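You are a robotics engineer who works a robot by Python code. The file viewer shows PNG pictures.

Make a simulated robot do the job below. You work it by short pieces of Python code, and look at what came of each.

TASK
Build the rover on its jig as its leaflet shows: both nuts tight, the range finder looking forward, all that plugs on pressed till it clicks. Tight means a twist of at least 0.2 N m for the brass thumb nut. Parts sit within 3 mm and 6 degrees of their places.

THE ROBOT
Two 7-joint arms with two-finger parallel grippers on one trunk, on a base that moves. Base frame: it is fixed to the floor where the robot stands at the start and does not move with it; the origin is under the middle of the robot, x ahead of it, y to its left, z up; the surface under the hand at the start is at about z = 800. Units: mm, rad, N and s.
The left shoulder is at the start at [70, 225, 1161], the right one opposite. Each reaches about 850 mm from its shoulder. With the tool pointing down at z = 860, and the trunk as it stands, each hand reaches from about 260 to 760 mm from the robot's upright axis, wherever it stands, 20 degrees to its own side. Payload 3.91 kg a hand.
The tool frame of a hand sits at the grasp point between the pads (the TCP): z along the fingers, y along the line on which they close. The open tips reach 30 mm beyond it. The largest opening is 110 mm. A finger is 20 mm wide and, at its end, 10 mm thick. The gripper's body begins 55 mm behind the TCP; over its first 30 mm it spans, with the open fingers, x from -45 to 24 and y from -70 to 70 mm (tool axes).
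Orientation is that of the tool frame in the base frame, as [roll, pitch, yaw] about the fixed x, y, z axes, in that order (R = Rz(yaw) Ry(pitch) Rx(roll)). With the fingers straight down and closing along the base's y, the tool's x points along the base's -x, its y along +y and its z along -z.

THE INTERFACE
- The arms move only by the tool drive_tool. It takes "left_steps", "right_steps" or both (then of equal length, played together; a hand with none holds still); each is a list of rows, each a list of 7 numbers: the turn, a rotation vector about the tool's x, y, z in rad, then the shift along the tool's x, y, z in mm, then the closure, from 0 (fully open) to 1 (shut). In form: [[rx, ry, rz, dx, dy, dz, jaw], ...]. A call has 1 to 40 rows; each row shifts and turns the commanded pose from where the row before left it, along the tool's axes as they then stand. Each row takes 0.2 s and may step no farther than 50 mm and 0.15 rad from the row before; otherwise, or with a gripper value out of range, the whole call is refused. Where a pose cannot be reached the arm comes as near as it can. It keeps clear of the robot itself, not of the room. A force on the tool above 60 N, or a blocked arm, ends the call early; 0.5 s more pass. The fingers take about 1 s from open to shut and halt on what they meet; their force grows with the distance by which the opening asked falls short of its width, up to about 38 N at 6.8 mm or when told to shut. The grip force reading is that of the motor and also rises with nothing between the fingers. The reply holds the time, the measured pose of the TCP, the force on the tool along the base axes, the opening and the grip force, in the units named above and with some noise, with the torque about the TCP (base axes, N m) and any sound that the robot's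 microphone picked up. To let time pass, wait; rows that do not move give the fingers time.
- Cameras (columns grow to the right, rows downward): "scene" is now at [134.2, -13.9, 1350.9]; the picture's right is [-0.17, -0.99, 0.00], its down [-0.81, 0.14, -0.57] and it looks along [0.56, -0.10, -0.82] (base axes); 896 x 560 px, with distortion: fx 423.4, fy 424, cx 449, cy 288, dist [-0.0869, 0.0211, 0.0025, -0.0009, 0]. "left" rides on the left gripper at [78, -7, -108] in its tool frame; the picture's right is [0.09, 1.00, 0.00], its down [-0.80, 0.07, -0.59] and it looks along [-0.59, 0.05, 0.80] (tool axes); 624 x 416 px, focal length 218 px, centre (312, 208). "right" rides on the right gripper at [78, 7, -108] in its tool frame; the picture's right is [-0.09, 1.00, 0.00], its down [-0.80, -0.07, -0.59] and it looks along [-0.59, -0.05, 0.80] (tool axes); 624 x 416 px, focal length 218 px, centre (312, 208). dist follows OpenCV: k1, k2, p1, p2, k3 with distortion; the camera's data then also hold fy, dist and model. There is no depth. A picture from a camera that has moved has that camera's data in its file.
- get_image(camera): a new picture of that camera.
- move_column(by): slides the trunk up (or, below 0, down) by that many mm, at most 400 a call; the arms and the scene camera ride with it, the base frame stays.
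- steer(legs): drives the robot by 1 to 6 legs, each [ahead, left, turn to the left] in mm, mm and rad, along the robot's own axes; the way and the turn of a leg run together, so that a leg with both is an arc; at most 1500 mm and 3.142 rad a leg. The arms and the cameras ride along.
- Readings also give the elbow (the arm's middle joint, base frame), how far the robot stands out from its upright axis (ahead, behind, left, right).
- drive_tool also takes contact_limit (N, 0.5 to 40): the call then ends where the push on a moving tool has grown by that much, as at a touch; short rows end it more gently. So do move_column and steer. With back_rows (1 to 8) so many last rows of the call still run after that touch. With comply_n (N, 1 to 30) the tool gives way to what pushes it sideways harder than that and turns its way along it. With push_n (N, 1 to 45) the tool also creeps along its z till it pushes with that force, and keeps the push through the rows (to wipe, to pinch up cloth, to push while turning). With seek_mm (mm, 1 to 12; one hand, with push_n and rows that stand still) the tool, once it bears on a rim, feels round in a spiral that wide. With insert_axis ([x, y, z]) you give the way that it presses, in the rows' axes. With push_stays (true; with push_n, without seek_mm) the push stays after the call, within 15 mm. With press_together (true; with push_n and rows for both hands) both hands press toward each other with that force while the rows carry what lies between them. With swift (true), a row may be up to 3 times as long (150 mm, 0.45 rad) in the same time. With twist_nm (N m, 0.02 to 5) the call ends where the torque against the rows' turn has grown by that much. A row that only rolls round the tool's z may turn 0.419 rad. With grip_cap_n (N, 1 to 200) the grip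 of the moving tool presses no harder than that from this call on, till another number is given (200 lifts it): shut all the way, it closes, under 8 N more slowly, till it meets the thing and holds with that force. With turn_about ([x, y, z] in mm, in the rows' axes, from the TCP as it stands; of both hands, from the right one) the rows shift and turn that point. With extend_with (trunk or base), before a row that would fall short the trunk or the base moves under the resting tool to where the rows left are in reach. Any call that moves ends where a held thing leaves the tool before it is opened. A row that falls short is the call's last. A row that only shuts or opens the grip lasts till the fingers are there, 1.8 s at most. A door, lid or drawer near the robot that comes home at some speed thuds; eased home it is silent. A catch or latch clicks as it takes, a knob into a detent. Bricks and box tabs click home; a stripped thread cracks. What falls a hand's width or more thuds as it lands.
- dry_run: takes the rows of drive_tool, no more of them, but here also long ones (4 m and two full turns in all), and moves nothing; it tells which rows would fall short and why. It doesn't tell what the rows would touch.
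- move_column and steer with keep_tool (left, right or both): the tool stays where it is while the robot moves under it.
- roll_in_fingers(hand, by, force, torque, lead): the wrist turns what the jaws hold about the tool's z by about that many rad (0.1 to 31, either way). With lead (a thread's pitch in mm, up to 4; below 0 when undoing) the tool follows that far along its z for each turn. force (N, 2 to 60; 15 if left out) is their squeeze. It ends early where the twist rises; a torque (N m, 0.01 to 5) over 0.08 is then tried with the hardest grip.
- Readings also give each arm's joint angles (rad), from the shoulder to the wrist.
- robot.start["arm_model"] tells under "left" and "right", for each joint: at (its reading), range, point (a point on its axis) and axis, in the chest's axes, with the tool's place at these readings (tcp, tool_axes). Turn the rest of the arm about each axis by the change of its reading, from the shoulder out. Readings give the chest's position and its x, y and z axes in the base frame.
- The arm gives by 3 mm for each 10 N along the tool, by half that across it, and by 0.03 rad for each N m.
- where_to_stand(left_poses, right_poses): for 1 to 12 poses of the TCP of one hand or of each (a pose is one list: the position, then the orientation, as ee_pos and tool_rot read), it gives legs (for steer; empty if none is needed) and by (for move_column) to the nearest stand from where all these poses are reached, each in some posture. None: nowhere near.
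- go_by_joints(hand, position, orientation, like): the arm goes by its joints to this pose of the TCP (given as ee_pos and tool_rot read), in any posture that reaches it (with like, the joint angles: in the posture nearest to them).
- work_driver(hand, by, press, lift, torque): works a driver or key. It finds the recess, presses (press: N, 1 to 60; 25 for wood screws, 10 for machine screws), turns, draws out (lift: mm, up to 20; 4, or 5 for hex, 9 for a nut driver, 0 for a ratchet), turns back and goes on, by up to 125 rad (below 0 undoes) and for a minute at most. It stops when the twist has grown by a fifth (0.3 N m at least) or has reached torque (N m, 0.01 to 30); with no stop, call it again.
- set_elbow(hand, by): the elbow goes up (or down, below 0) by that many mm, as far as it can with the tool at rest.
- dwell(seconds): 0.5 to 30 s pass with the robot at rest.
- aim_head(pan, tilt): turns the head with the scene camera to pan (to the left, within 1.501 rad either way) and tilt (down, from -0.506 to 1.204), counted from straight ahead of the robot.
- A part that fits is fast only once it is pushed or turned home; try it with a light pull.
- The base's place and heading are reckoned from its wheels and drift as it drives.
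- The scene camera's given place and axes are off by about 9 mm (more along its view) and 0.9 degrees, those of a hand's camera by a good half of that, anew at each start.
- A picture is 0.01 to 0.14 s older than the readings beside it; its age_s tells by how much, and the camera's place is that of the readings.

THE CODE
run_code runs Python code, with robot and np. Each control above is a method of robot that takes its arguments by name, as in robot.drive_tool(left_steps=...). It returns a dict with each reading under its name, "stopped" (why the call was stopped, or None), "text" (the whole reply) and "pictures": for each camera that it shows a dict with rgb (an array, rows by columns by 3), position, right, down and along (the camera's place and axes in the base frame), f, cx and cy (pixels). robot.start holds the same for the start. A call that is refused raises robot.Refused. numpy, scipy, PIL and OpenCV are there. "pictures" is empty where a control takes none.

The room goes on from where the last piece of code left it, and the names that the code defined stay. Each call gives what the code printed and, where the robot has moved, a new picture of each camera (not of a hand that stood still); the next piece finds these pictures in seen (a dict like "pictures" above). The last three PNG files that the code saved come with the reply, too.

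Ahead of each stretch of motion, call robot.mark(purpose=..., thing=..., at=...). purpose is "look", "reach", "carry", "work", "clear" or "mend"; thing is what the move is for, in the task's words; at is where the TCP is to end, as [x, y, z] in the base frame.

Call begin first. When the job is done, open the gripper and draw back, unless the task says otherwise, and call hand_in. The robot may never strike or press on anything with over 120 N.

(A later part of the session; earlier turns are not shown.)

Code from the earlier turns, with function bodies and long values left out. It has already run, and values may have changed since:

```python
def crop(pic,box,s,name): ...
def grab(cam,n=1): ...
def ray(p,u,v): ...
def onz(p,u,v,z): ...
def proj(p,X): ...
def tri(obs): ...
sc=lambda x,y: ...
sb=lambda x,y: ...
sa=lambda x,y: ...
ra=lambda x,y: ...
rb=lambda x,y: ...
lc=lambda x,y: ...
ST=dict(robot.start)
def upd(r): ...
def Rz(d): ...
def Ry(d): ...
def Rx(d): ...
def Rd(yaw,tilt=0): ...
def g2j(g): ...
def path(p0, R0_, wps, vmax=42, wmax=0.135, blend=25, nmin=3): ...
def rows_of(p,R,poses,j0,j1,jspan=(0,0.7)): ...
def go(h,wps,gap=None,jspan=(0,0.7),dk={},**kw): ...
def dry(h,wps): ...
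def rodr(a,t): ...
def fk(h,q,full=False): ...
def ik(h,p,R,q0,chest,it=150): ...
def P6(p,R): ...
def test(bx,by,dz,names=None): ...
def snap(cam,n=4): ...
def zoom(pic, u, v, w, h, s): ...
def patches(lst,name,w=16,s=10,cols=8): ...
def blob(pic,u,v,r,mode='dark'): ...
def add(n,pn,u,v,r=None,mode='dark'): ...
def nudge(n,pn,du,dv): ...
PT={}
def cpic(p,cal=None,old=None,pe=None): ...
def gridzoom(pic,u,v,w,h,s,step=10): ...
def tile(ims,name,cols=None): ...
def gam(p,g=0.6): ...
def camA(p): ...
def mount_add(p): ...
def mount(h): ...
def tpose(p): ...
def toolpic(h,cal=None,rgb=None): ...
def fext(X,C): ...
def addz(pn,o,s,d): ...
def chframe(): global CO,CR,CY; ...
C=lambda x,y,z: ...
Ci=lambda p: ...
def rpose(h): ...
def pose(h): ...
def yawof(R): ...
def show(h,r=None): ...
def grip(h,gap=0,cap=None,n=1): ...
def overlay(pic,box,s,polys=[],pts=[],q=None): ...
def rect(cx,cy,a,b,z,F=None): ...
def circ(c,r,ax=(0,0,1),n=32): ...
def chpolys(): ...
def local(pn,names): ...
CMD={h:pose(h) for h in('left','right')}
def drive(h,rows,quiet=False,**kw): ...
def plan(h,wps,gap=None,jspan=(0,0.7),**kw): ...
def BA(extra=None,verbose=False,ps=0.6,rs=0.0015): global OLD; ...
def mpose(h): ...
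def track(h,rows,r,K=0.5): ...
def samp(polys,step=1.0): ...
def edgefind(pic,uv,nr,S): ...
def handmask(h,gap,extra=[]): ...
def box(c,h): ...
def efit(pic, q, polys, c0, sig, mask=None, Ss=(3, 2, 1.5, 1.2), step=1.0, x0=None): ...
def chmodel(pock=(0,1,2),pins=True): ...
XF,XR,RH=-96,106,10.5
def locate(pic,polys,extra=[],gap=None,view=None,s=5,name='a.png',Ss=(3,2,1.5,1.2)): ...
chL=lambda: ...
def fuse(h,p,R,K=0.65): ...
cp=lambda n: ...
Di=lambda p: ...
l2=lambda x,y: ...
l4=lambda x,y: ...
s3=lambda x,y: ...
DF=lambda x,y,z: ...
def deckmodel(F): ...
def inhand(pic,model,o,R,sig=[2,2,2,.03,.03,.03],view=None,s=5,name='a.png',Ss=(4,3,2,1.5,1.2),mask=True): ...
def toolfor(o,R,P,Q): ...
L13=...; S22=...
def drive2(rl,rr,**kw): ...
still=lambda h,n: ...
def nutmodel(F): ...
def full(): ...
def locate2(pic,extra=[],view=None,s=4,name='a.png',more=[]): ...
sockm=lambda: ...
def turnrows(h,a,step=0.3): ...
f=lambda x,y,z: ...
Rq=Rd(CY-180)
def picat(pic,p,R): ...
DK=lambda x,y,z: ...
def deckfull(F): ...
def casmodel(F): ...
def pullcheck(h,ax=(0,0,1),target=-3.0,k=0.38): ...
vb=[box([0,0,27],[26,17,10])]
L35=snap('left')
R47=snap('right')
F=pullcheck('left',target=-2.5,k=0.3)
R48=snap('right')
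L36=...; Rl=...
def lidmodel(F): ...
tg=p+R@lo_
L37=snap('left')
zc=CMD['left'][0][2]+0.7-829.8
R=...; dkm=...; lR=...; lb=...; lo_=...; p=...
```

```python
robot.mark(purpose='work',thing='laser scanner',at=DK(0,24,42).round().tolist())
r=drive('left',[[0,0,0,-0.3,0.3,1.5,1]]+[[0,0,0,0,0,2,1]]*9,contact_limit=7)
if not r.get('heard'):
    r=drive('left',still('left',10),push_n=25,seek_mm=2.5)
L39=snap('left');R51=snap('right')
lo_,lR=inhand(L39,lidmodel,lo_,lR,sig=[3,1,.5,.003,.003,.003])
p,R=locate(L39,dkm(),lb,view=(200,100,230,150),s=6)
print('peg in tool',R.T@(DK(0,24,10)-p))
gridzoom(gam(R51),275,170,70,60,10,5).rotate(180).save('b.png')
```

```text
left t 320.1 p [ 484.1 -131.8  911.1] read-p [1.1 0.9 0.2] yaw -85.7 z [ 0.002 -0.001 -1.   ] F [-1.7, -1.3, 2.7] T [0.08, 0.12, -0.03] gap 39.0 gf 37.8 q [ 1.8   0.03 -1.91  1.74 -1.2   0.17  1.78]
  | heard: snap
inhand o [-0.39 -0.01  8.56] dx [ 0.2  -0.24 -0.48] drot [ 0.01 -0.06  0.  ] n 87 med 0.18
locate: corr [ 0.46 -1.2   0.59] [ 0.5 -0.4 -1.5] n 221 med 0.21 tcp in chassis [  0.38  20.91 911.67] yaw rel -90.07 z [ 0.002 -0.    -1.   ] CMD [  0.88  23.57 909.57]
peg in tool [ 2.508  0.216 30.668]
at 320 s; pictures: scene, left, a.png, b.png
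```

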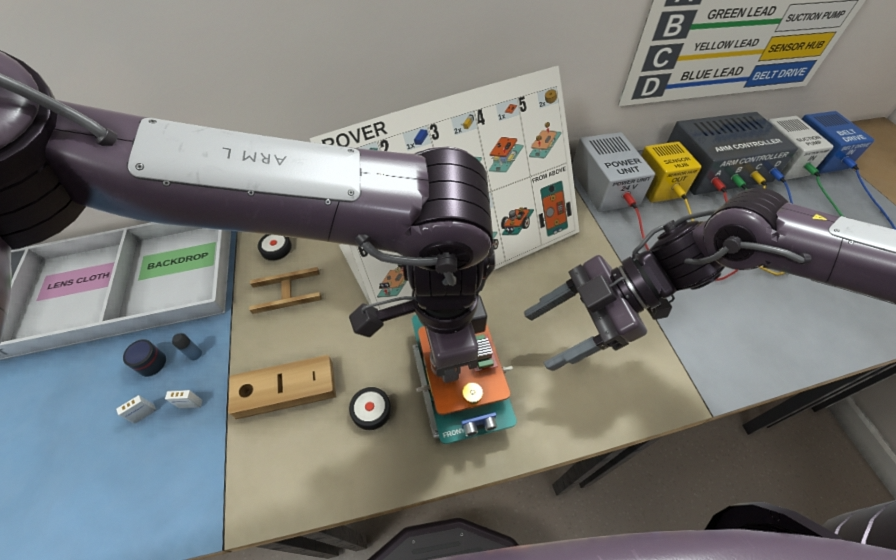

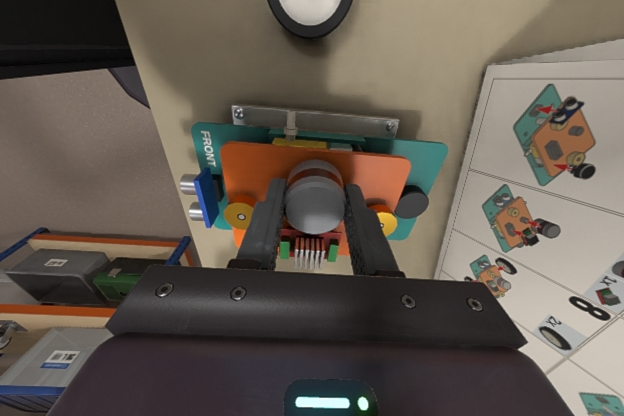

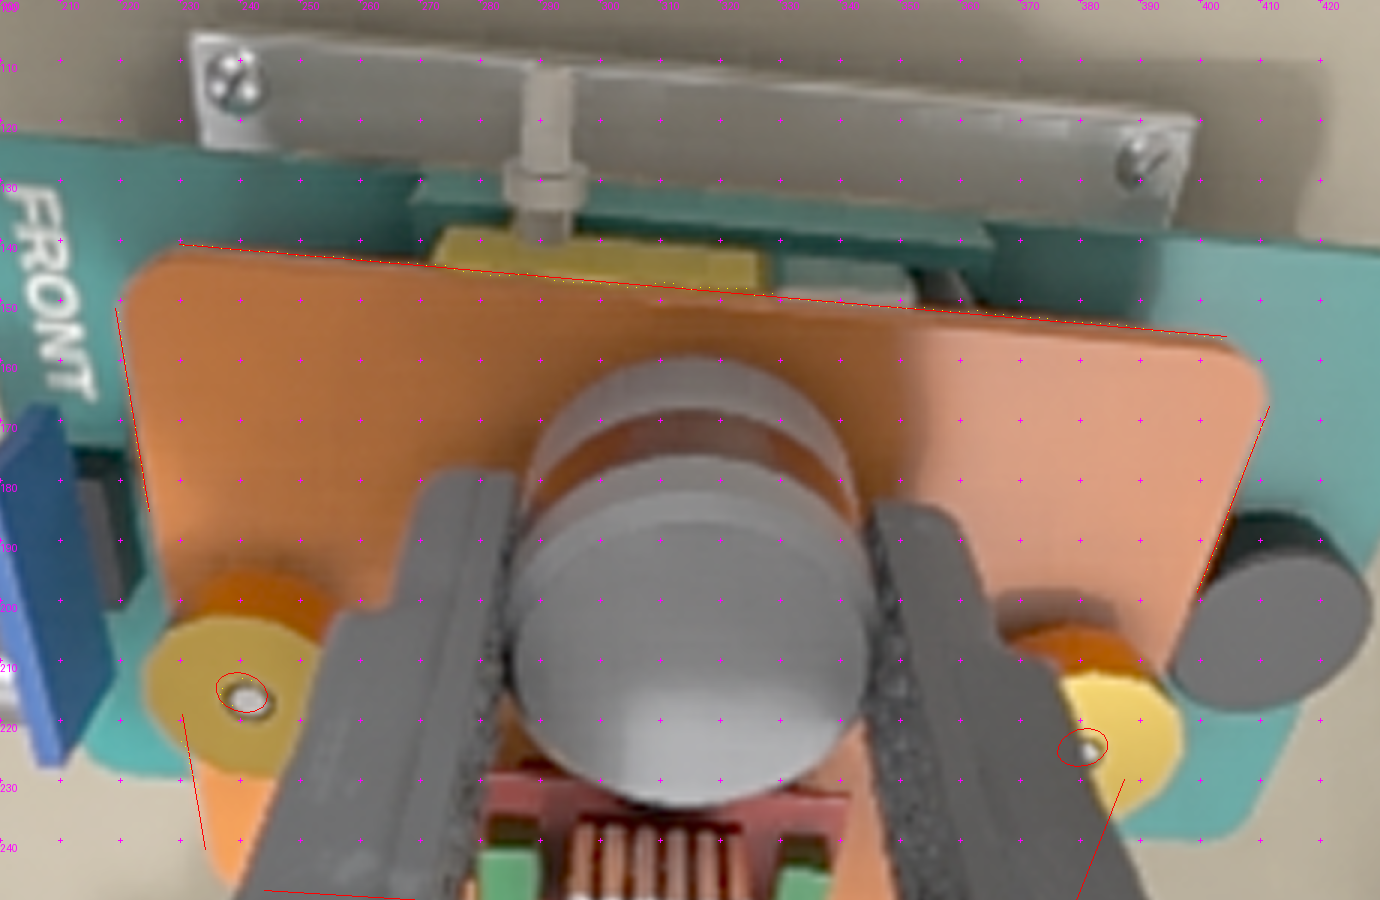

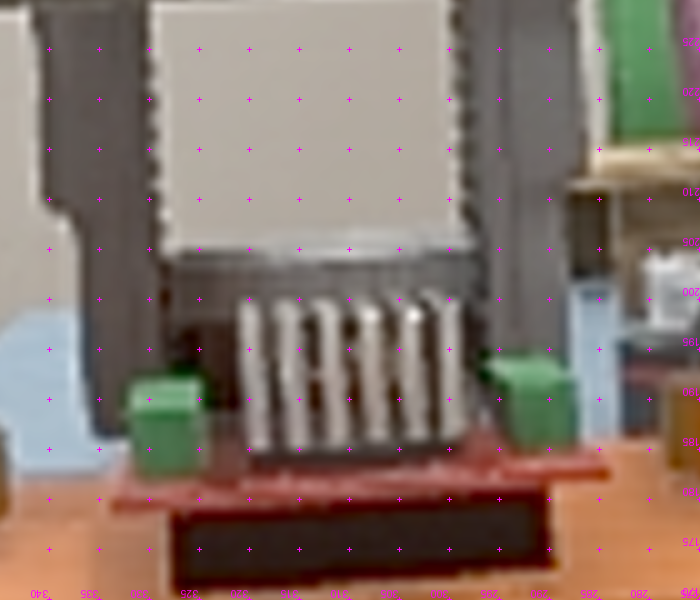

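```python
F=pullcheck('left',target=-2.5,k=0.3)
if F<-1:
    robot.mark(purpose='clear',thing='laser scanner',at=DK(0,24,90).round().tolist())
    r=grip('left',gap=48)
w1=PT['wh1'];w2=PT['wh2'];print(w1,w2)
def wpol(w): return [circ([w[0],w[1],816.5],27),circ([w[0],w[1],816.5],21),circ([w[0],w[1],818.5],5.3),circ([w[0],w[1],799.5],28)]
ims=[]
for pn,bx in(('L36',(150,115,105,95)),('R23',(415,15,105,95)),('R10',(108,120,105,95))):
    pic=globals()[pn];u,v=proj(cpic(pic),w1)[0];u,v=blob(pic,u,v,13,'red');c=onz(cpic(pic),u,v,818);print(c)
    ims.append(overlay(gam(pic,0.5),bx,5,wpol(c)))
tile(ims,'a.png')
q=toolpic('right');print('shaft (motor frame)',[onz(q,230+x/8,100+y/8,z).round(1) for x,y,z in[(320,283,24.7),(335,432,24.7),(345,450,22.9),(348,481,22.9),(356,530,24.7),(288,320,27.4),(362,320,27.4)]])
```

```text
pull 1.56 F -1.0 [-0.69, -1.09, -0.71] moved -0.0 None
left t 322.2 p [ 484.6 -131.5  911.4] read-p [1.  1.  0.3] yaw -85.7 z [ 0.001 -0.    -1.   ] F [-1.3, -0.2, 0.0] T [-0.01, 0.01, 0.04] gap 47.9 gf 0.0 q [ 1.8   0.03 -1.91  1.74 -1.2   0.17  1.78]
  | left_mean force: [-0.37, -0.48, -0.82]
  | right_mean force: [0.39, -0.12, 0.2]
[463.444 -16.074 818.275] [804.393 143.251 817.28 ]
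[463.038 -17.131 818.   ]
[465.44  -16.912 818.   ]
[462.834 -16.204 818.   ]
shaft (motor frame) [array([ 29.4, -19.1,  24.7]), array([ 17.7, -20.2,  24.7]), array([ 16.9, -19.3,  22.9]), array([ 14.3, -19.6,  22.9]), array([  9.2, -20.1,  24.7]), array([ 25.9, -22.8,  27.4]), array([ 25.5, -17. ,  27.4])]
at 322 s; pictures: scene, left, a.png
```

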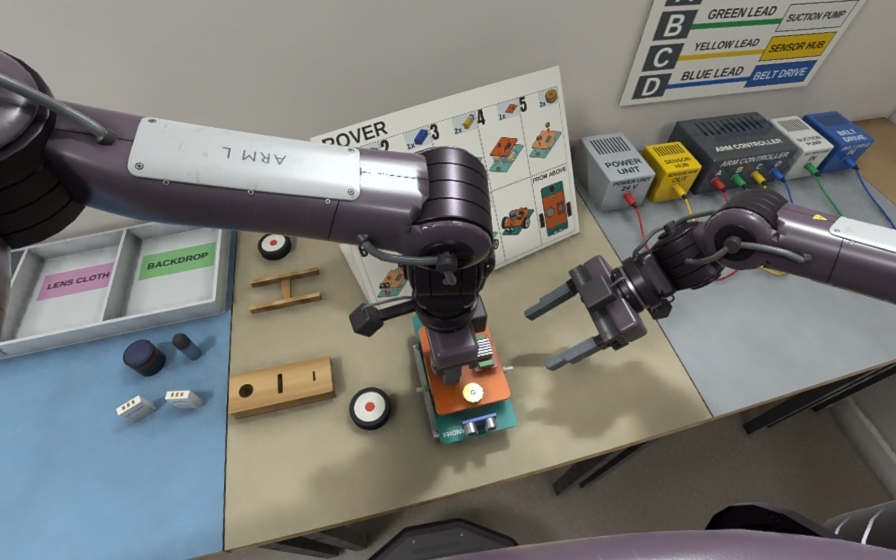

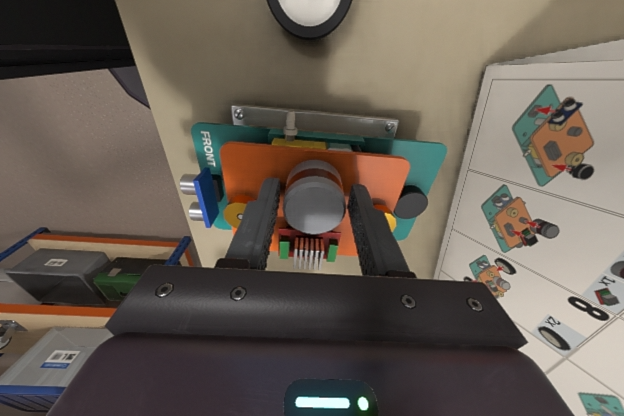

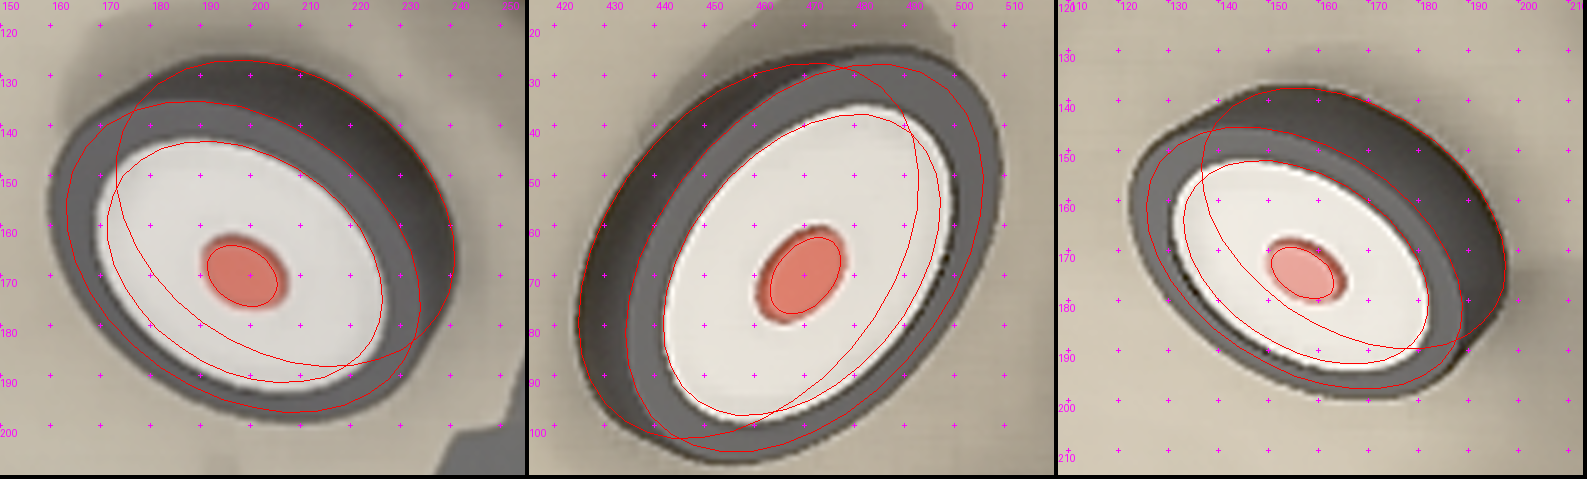

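```python
GP=np.array([1.5,0,24.])   # tool point on the wheel's axis, 12.7 mm above its inner face
def wpick(w,yaw,al,up=0): R=Rd(yaw,al);return np.array([w[0],w[1],811+up])-R@GP,R
def wplace(s,al,back=0): R=Rd(CY-90*s,al-90);return C(-20,s*(57.5+12.7+back),854.3)-R@GP,R
ch=np.array(ST['chest position'])
for al in(20,28):
    for yaw in(150,184,215,245,274):
        q,e,mg,el=ik('right',*wpick(w1,yaw,al),[1.9,0,-2,2,-1,0.2,0.6-np.radians(yaw-180)],ch);print('R',al,yaw,q.round(2),round(e,1),round(mg,2),el.round())
    q,e,mg,el=ik('right',*wplace(-1,al),ST['right_joint angles'],ch);print('R place',al,q.round(2),round(e,1),round(mg,2),el.round())
    for yaw in(-150,-175):
        q,e,mg,el=ik('left',*wpick(w2,yaw,al),[1.7,0.4,-2.2,1.3,-1,0.2,-0.6],ch);print('L',al,yaw,q.round(2),round(e,1),round(mg,2),el.round())
    q,e,mg,el=ik('left',*wplace(1,al),[1.4,0.7,-1.9,1.9,-.3,0.2,1.1],ch);print('L place',al,q.round(2),round(e,1),round(mg,2),el.round())
```

```text
R 20 150 [ 1.68 -0.3  -2.09  1.68 -1.28 -0.16  0.93] 0.0 0.1 [ 454. -194. 1235.]
R 20 184 [ 1.66 -0.12 -2.08  1.86 -1.16 -0.39  0.33] 0.0 0.28 [ 469. -246. 1230.]
R 20 215 [ 1.58  0.12 -2.03  1.96 -0.99 -0.48 -0.43] 0.0 0.48 [ 474. -319. 1207.]
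R 20 245 [ 1.53  0.29 -2.    1.96 -0.85 -0.35 -1.16] 0.0 0.55 [ 466. -368. 1194.]
R 20 274 [ 1.54  0.32 -1.99  1.87 -0.82 -0.1  -1.73] 0.0 0.57 [ 463. -378. 1196.]
R place 20 [ 1.14  1.28 -1.86  1.8  -0.35  0.85  0.57] 0.0 0.71 [ 267. -581. 1164.]
L 20 -150 [ 1.48  0.21 -2.01  0.7  -1.04 -0.03 -0.46] 0.0 0.43 [ 469.  196. 1177.]
L 20 -175 [ 1.49  0.37 -1.97  0.87 -0.91 -0.01 -0.89] 0.0 0.55 [ 459.  241. 1182.]
L place 20 [ 1.04  1.01 -1.87  2.   -0.05  0.31  0.8 ] 0.0 0.52 [ 322.  395. 1119.]
R 28 150 [ 1.64 -0.4  -2.11  1.63 -1.41 -0.23  1.02] 2.4 0.0 [ 443. -166. 1222.]
R 28 184 [ 1.63 -0.19 -2.11  1.89 -1.23 -0.55  0.46] 0.0 0.21 [ 465. -226. 1222.]
R 28 215 [ 1.49  0.2  -2.02  2.03 -0.94 -0.71 -0.51] 0.0 0.49 [ 469. -343. 1180.]
R 28 245 [ 1.44  0.44 -1.99  2.03 -0.69 -0.47 -1.34] 0.0 0.48 [ 450. -409. 1168.]
R 28 274 [ 1.46  0.45 -1.97  1.91 -0.69 -0.11 -1.87] 0.0 0.59 [ 449. -415. 1176.]
R place 28 [ 1.21  1.3  -1.85  1.88 -0.48  0.7   0.57] 0.0 0.63 [ 264. -583. 1173.]
L 28 -150 [ 1.47  0.29 -1.96  0.89 -0.99 -0.27 -0.4 ] 0.0 0.48 [ 464.  219. 1175.]
L 28 -175 [ 1.47  0.48 -1.94  1.07 -0.8  -0.21 -0.87] 0.0 0.63 [ 446.  273. 1178.]
L place 28 [ 1.12  1.01 -1.86  2.06 -0.18  0.17  0.86] 0.0 0.46 [ 330.  394. 1131.]
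at 322 s; pictures: none, as the robot has not moved
```

```python
AL={'left':28,'right':25};YW={'left':-175.7,'right':184.3};WP={'left':w2,'right':w1}
p,R=CMD['left']
wl=[(p+[0,0,50],R),([600,95,965],Rd(-140,12)),wpick(w2,YW['left'],28,85),wpick(w2,YW['left'],28,32)]
wr=[([480,-255,965],Rd(118,-28)),([448,-110,970],Rd(170,14)),wpick(w1,YW['right'],25,115),wpick(w1,YW['right'],25,32)]
a=dry('left',wl+[wpick(w2,YW['left'],28)])
rl=plan('left',wl,gap=72,jspan=(0.25,0.7),blend=20);rr=still('right',7)+plan('right',wr,blend=20)
print(len(rl),len(rr))
n=max(len(rl),len(rr));b=robot.dry_run(left_steps=rl+[[0,0,0,0,0,0,rl[-1][6]]]*(n-len(rl)),right_steps=rr+still('right',n-len(rr)));print(b['text'])
if 'every row' in a['text'] and 'every row' in b['text']:
    robot.mark(purpose='reach',thing='wheels',at=wpick(w2,YW['left'],28)[0].round().tolist())
    r=drive2(rl,rr)
    L40=snap('left');R52=snap('right');S52=snap('scene')
    def whmodel(F):
        n=F(0,0,1)-F(0,0,0);return [circ(F(0,0,0),21.8,n,48),circ(F(0,0,0.3),6.1,n,24)]
    ims=[]
    for h,pic in(('left',L40),('right',R52)):
        u,v=proj(cpic(pic),WP[h])[0];u,v=blob(pic,u,v,13,'red');c=onz(cpic(pic),u,v,818.3);print(h,c-WP[h])
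        ims.append(overlay(gam(pic,0.6),(250,115,130,115),5.5,whmodel(lambda x,y,z:c+np.array([x,y,z]))))
    tile(ims,'a.png')
```

```text
every row is in reach
18 27
every row is in reach
left t 328.7 p [792.8 141.9 862. ] read-p [ 1.1 -0.7  0.7] yaw -175.7 z [ 0.471  0.034 -0.881] F [0.0, 0.1, -0.7] T [-0.01, -0.02, -0.01] gap 73.2 gf 0.2 q [ 1.65  0.47 -2.14  1.18 -0.77 -0.12 -0.71]
right t 328.7 p [452.8 -17.8 863.7] read-p [-0.3  1.6 -1.4] yaw -175.6 z [ 0.421  0.032 -0.906] F [1.4, -0.9, -0.2] T [0.02, -0.03, 0.0] gap 69.6 gf 0.0 q [ 1.81 -0.19 -2.09  1.98 -1.17 -0.38  0.5 ]
left [0.237 0.552 1.02 ]
right [1.704 0.262 0.025]
at 329 s; pictures: scene, right, left, a.png
```

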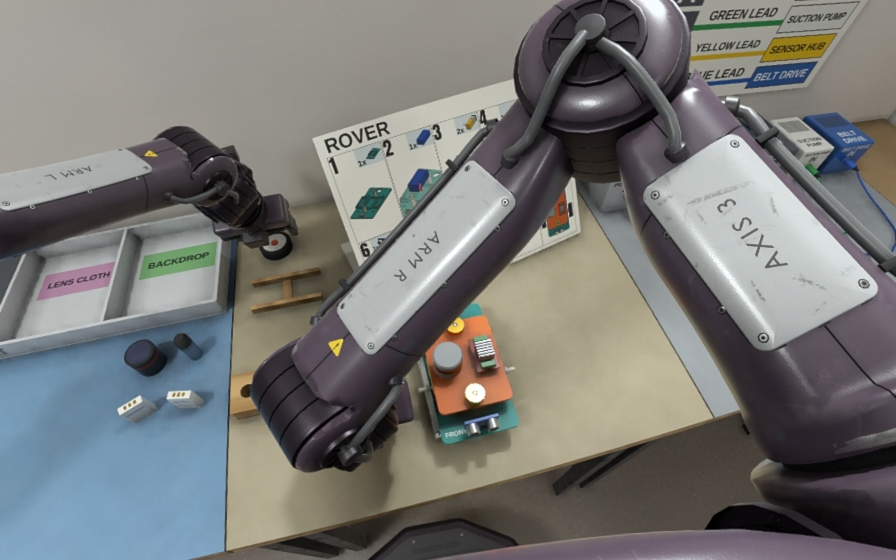

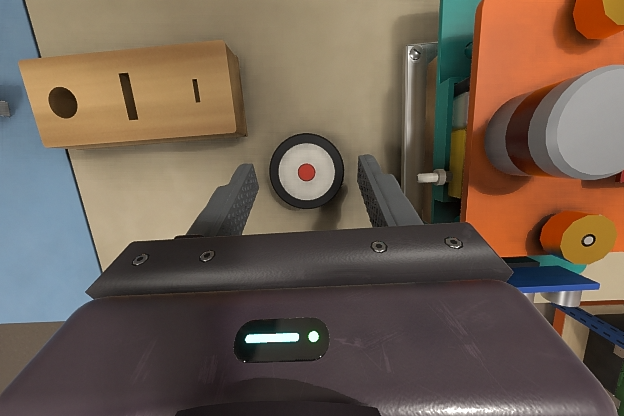

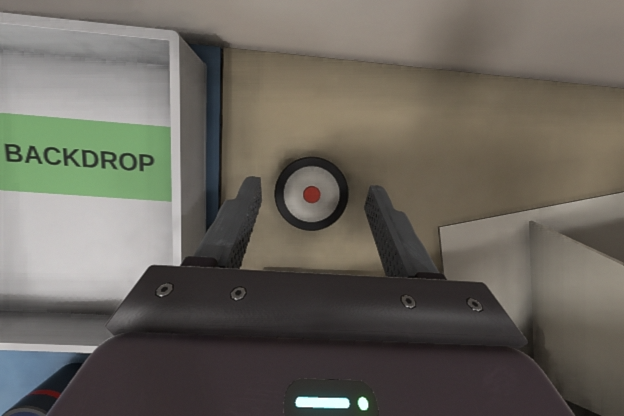

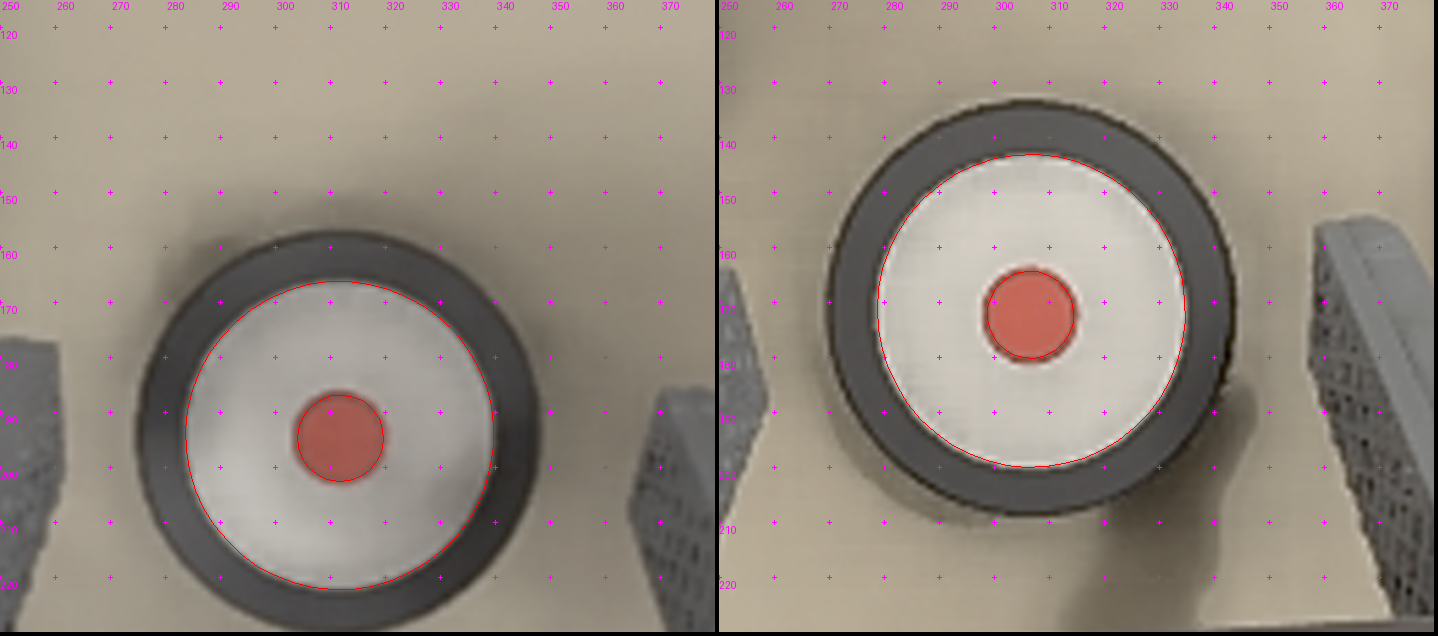

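```python
rows={}
for h,pic in(('left',L40),('right',R52)):
    u,v=proj(cpic(pic),WP[h])[0];u,v=blob(pic,u,v,13,'red');p,R=CMD[h];c=onz(picat(pic,p,R),u,v,818.3);print(h,c,p)
    rows[h]=plan(h,[wpick(c,YW[h],AL[h],20),wpick(c,YW[h],AL[h],0)],vmax=9,blend=4)
r=drive2(rows['left'],rows['right'],contact_limit=6)
r=drive2([[0,0,0,0,0,0,1]]*2,[[0,0,0,0,0,0,1]]*2,grip_cap_n=200)
L41=snap('left');R53=snap('right')
def whmodel(F):
    n=F(0,0,1)-F(0,0,0);return [circ(F(0,0,0),21.9,n,48),circ(F(0,0,0.3),6.6,n,24),circ(F(0,0,-0.5),28.9,n,48)]
WH={}
for h,pic,nm in(('left',L41,'a.png'),('right',R53,'b.png')):
    R=CMD[h][1];Rw=R.T@CR
    WH[h]=inhand(pic,whmodel,GP+R.T@[0,0,7.3],Rw,sig=[2,2,2,.004,.004,.004],view=(245,115,135,135),s=5,name=nm)
```

```text
left [804.007 143.95  818.3  ] [792.33  142.059 863.117]
right [464.558 -14.962 818.3  ] [452.195 -16.961 863.753]
left t 330.8 p [791.3 143.  830.9] read-p [0.5 2.  0.2] yaw -175.7 z [ 0.469  0.034 -0.883] F [0.7, 0.1, 0.4] T [-0.01, 0.01, 0.02] gap 73.2 gf 0.1 q [ 1.59  0.45 -2.15  1.14 -0.71 -0.13 -0.73]
right t 330.8 p [452.7 -16.8 831.9] read-p [1.1 1.3 0.6] yaw -175.6 z [ 0.421  0.033 -0.907] F [0.1, 0.5, 0.2] T [0.04, 0.0, -0.02] gap 69.6 gf 0.1 q [ 1.7  -0.19 -2.13  1.91 -1.17 -0.47  0.45]
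left t 332.0 p [791.4 144.2 831. ] read-p [ 0.6  0.6 -0. ] yaw -175.7 z [ 0.468  0.032 -0.883] F [1.1, 0.7, 0.4] T [0.05, -0.03, -0.02] gap 57.9 gf 37.6 q [ 1.58  0.45 -2.15  1.14 -0.71 -0.12 -0.73]
right t 332.0 p [451.  -16.4 831.1] read-p [2.6 0.8 1.3] yaw -175.6 z [ 0.418  0.032 -0.908] F [-1.7, -1.4, 1.9] T [0.04, 0.07, 0.01] gap 58.1 gf 38.2 q [ 1.7  -0.18 -2.13  1.91 -1.16 -0.46  0.44]
  | left_mean force: [-0.3, -0.31, 0.03]
  | right_mean force: [-0.3, 0.07, 1.97]
inhand o [ 5.6   0.03 18.01] dx [0.67 0.02 0.46] drot [-0.02  0.05 -0.01] n 411 med 0.07
inhand o [ 5.43 -0.11 16.55] dx [ 0.85 -0.11 -0.83] drot [0.02 0.01 0.01] n 410 med 0.2
at 332 s; pictures: scene, right, left, a.png, b.png
```

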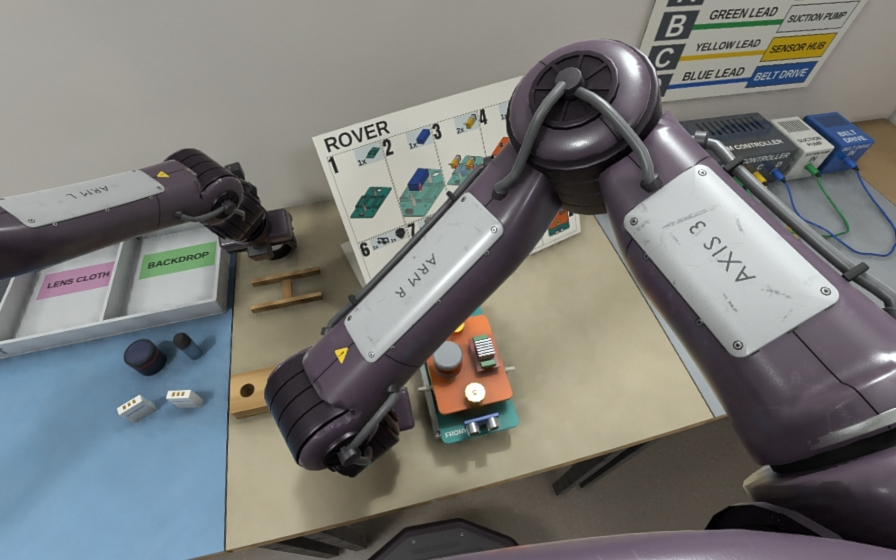

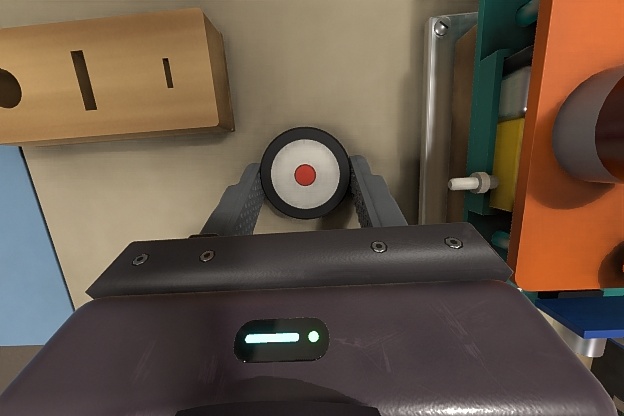

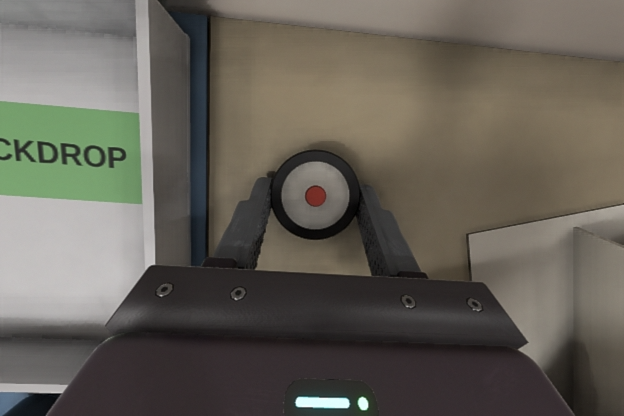

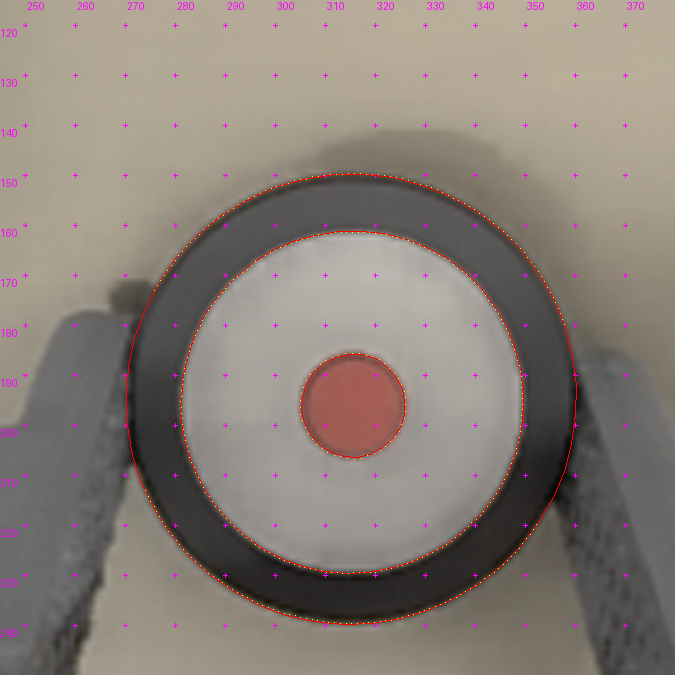

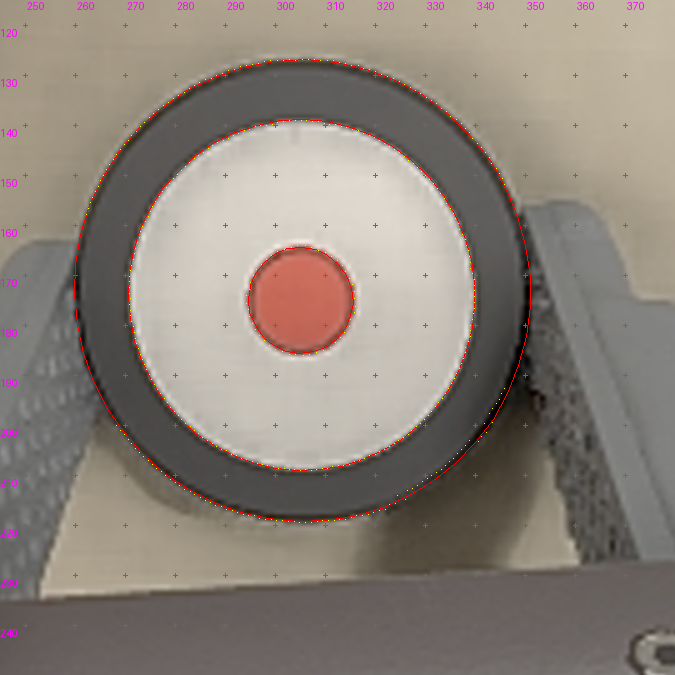

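```python
o,R=tpose(L13)
P=[[o+R@[x,-22,z] for z in(-150,-80)] for x in(60,80,100,120)]+[[o+R@[x,-22,z] for x in(60,120)] for z in(-140,-120,-100,-80)]
overlay(gam(S22),(380,265,100,75),10,P,[o+R@[78,-7,-108]]).save('a.png')
def wpl(h,y):
    s=1 if h=='left' else -1;R=Rd(CY-90*s,AL[h]-90);o,Rw=WH[h];inner=o-20*Rw[:,2]
    return C(-20,s*y,854.3)-R@inner,R
for h,s in(('left',-1),('right',1)):
    for y in(77,57.5):
        p,R=wpl(h,y);print(h,p.round(),'axis',CR.T@R@WH[h][1][:,2],'cam',[(p+R@[x,s*7,z]).round() for x,z in((78,-108),(105,-115),(95,-98))])
q=cpic(R53);gridzoom(gam(R53),440,150,90,70,10).save('b.png')
```

```text
left [458. -45. 868.] axis [0.001 1.    0.   ] cam [array([441.,  86., 850.]), array([439., 104., 829.]), array([441.,  85., 830.])]
left [459. -65. 868.] axis [0.001 1.    0.   ] cam [array([442.,  66., 850.]), array([441.,  85., 829.]), array([442.,  65., 830.])]
right [ 474. -265.  866.] axis [-0.    -1.     0.002] cam [array([ 477., -396.,  841.]), array([ 478., -414.,  820.]), array([ 477., -394.,  822.])]
right [ 472. -245.  866.] axis [-0.    -1.     0.002] cam [array([ 475., -376.,  841.]), array([ 477., -394.,  820.]), array([ 475., -375.,  822.])]
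at 332 s; pictures: a.png, b.png
```

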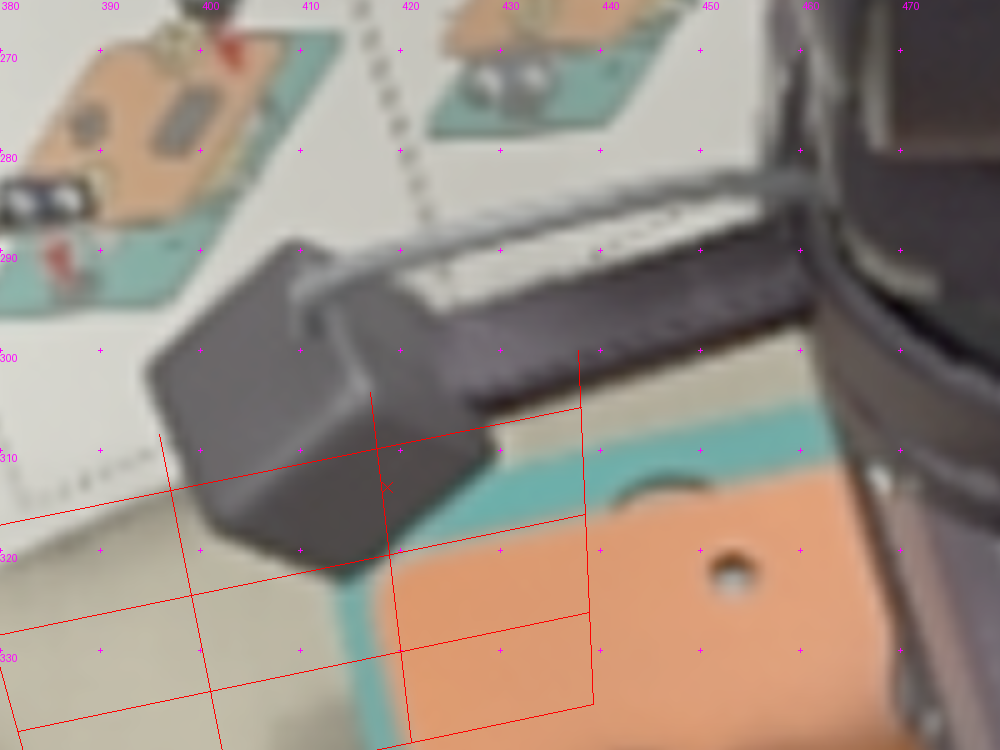

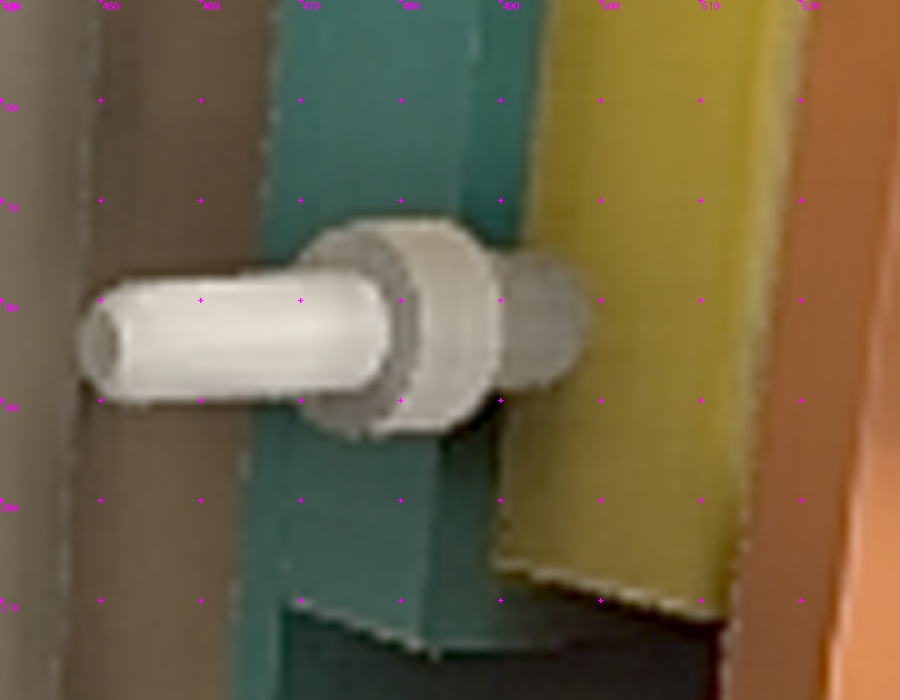

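```python
up=lambda w,dz:(w[0]+[0,0,dz],w[1])
p,R=CMD['right']
wr=[(p+[0,0,115],R),([455,-130,975],Rd(155,-5)),up(wpl('right',100),85),wpl('right',100),wpl('right',76)]
p,R=CMD['left']
wl=[(p+[-5,0,75],R),([640,110,950],Rd(-140,-10)),up(wpl('left',108),70),wpl('left',100),wpl('left',76)]
rr=plan('right',wr,blend=16,vmax=30,wmax=0.14);rl=still('left',5)+plan('left',wl,blend=16,vmax=30,wmax=0.14)
print(len(rl),len(rr))
n=max(len(rl),len(rr));b=robot.dry_run(left_steps=rl+still('left',n-len(rl)),right_steps=rr+still('right',n-len(rr)));print(b['text'])
if 'every row' in b['text']:
    robot.mark(purpose='carry',thing='wheels',at=wpl('right',57.5)[0].round().tolist())
    r=drive2(rl,rr)
    L42=snap('left');R54=snap('right');S54=snap('scene')
    for h,pic in(('left',L42),('right',R54)): WH[h]=inhand(pic,whmodel,*WH[h],sig=[2,2,2,.004,.004,.004])
    def sidemodel(s):
        return [[C(-86,s*53,839.3),C(96,s*53,839.3)],[C(-86,s*53,843.3),C(-37,s*53,843.3)],[C(37,s*53,843.3),C(96,s*53,843.3)],[DK(-58,s*50,0),DK(58,s*50,0)],[DK(-58,s*50,-4),DK(58,s*50,-4)],[C(XF,s*44,843.3),C(XF,-s*44,843.3)],[C(XR,s*44,843.3),C(XR,-s*44,843.3)]]+[circ(C(x,s*35,857),3.5,n=12) for x in(-52,52)]+[[C(x+d,s*35,844),C(x+d,s*35,856.5)] for x in(-52,52) for d in(-3.6,3.6)]
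    overlay(gam(L42),(170,130,310,130),5,sidemodel(1)).rotate(180).save('a.png')
    overlay(gam(R54),(130,110,310,130),5,sidemodel(-1)).rotate(180).save('b.png')
    gridzoom(gam(S54),370,330,200,100,7).save('c.png')
```

```text
29 26
every row is in reach
left t 338.9 p [456.9 -43.3 868.6] read-p [ 1.3 -1.4 -0.6] yaw -86.0 z [ 0.06 -0.88 -0.47] F [-0.5, 0.3, -0.1] T [0.0, 0.0, -0.01] gap 57.9 gf 37.8 q [ 1.09  1.08 -1.82  2.08 -0.22  0.2   0.82]
right t 338.9 p [ 473.5 -264.8  865.4] read-p [0.1 0.4 0.9] yaw 94.1 z [-0.063  0.904 -0.424] F [-0.2, 0.0, 0.4] T [0.01, 0.0, -0.03] gap 58.1 gf 37.8 q [ 1.36  1.32 -2.06  1.85 -0.39  0.8   0.56]
inhand o [ 5.34  0.01 18.84] dx [-0.26 -0.02  0.83] drot [0.01 0.05 0.  ] n 409 med 0.17
inhand o [ 5.18 -0.09 17.46] dx [-0.25  0.02  0.91] drot [-0.    0.07 -0.  ] n 412 med 0.18
at 339 s; pictures: scene, right, left, a.png, b.png, c.png
```

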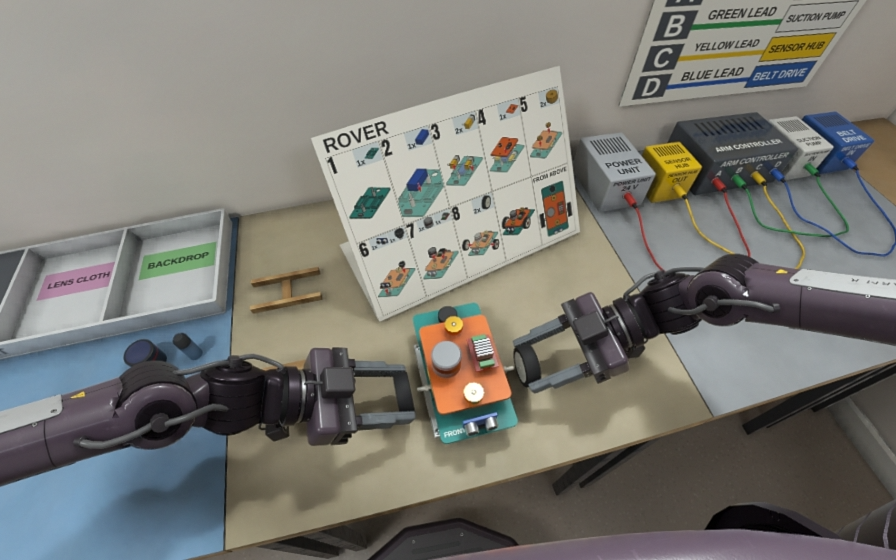

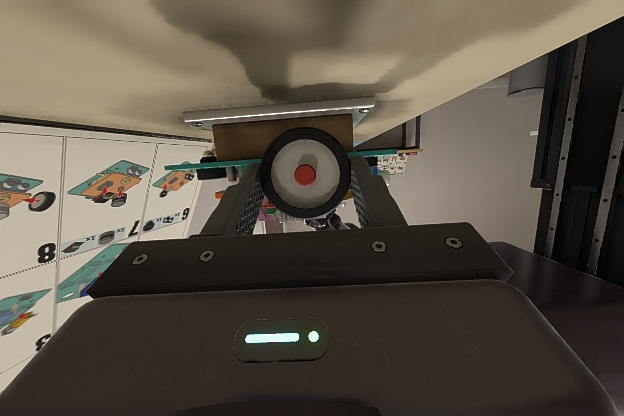

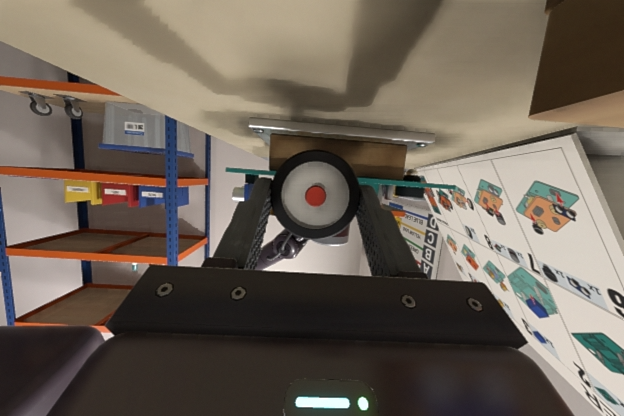

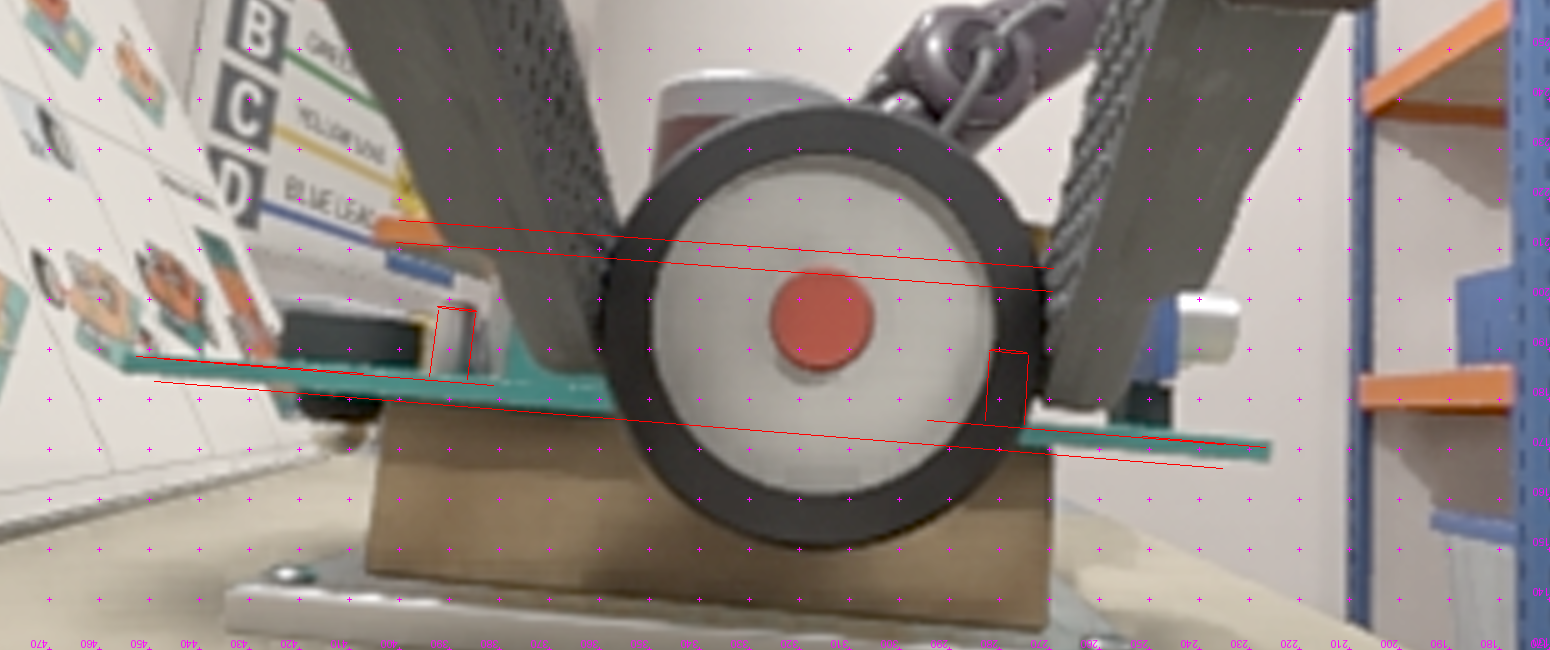

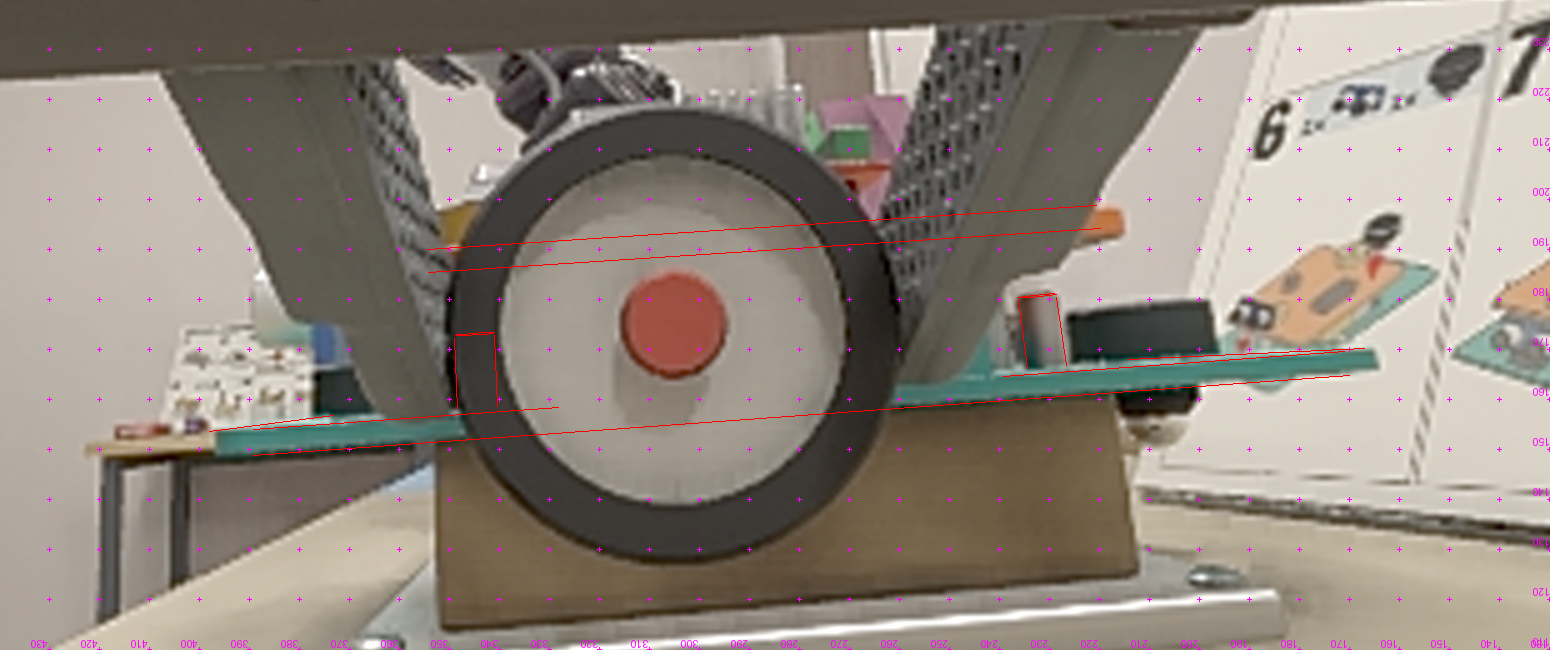

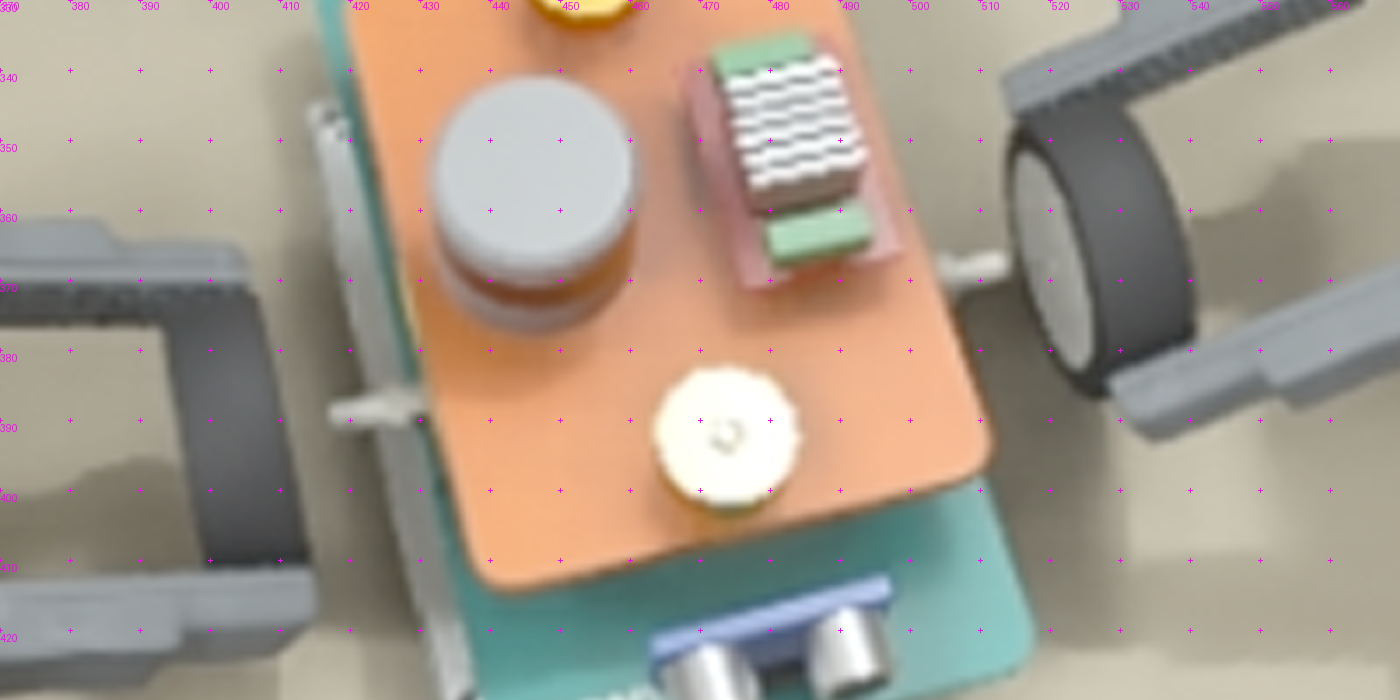

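```python
import inspect
L43=snap('left');R55=snap('right');S55=snap('scene')
from PIL import Image
tile([Image.fromarray(gam(L43)['rgb'].astype(np.uint8)).resize((1248,832)),],'a.png')
tile([Image.fromarray(gam(R55)['rgb'].astype(np.uint8)).resize((1248,832)),],'b.png')
Image.fromarray(S55['rgb'].astype(np.uint8)).save('c.png')
```

```text
at 339 s; pictures: a.png, b.png, c.png
```

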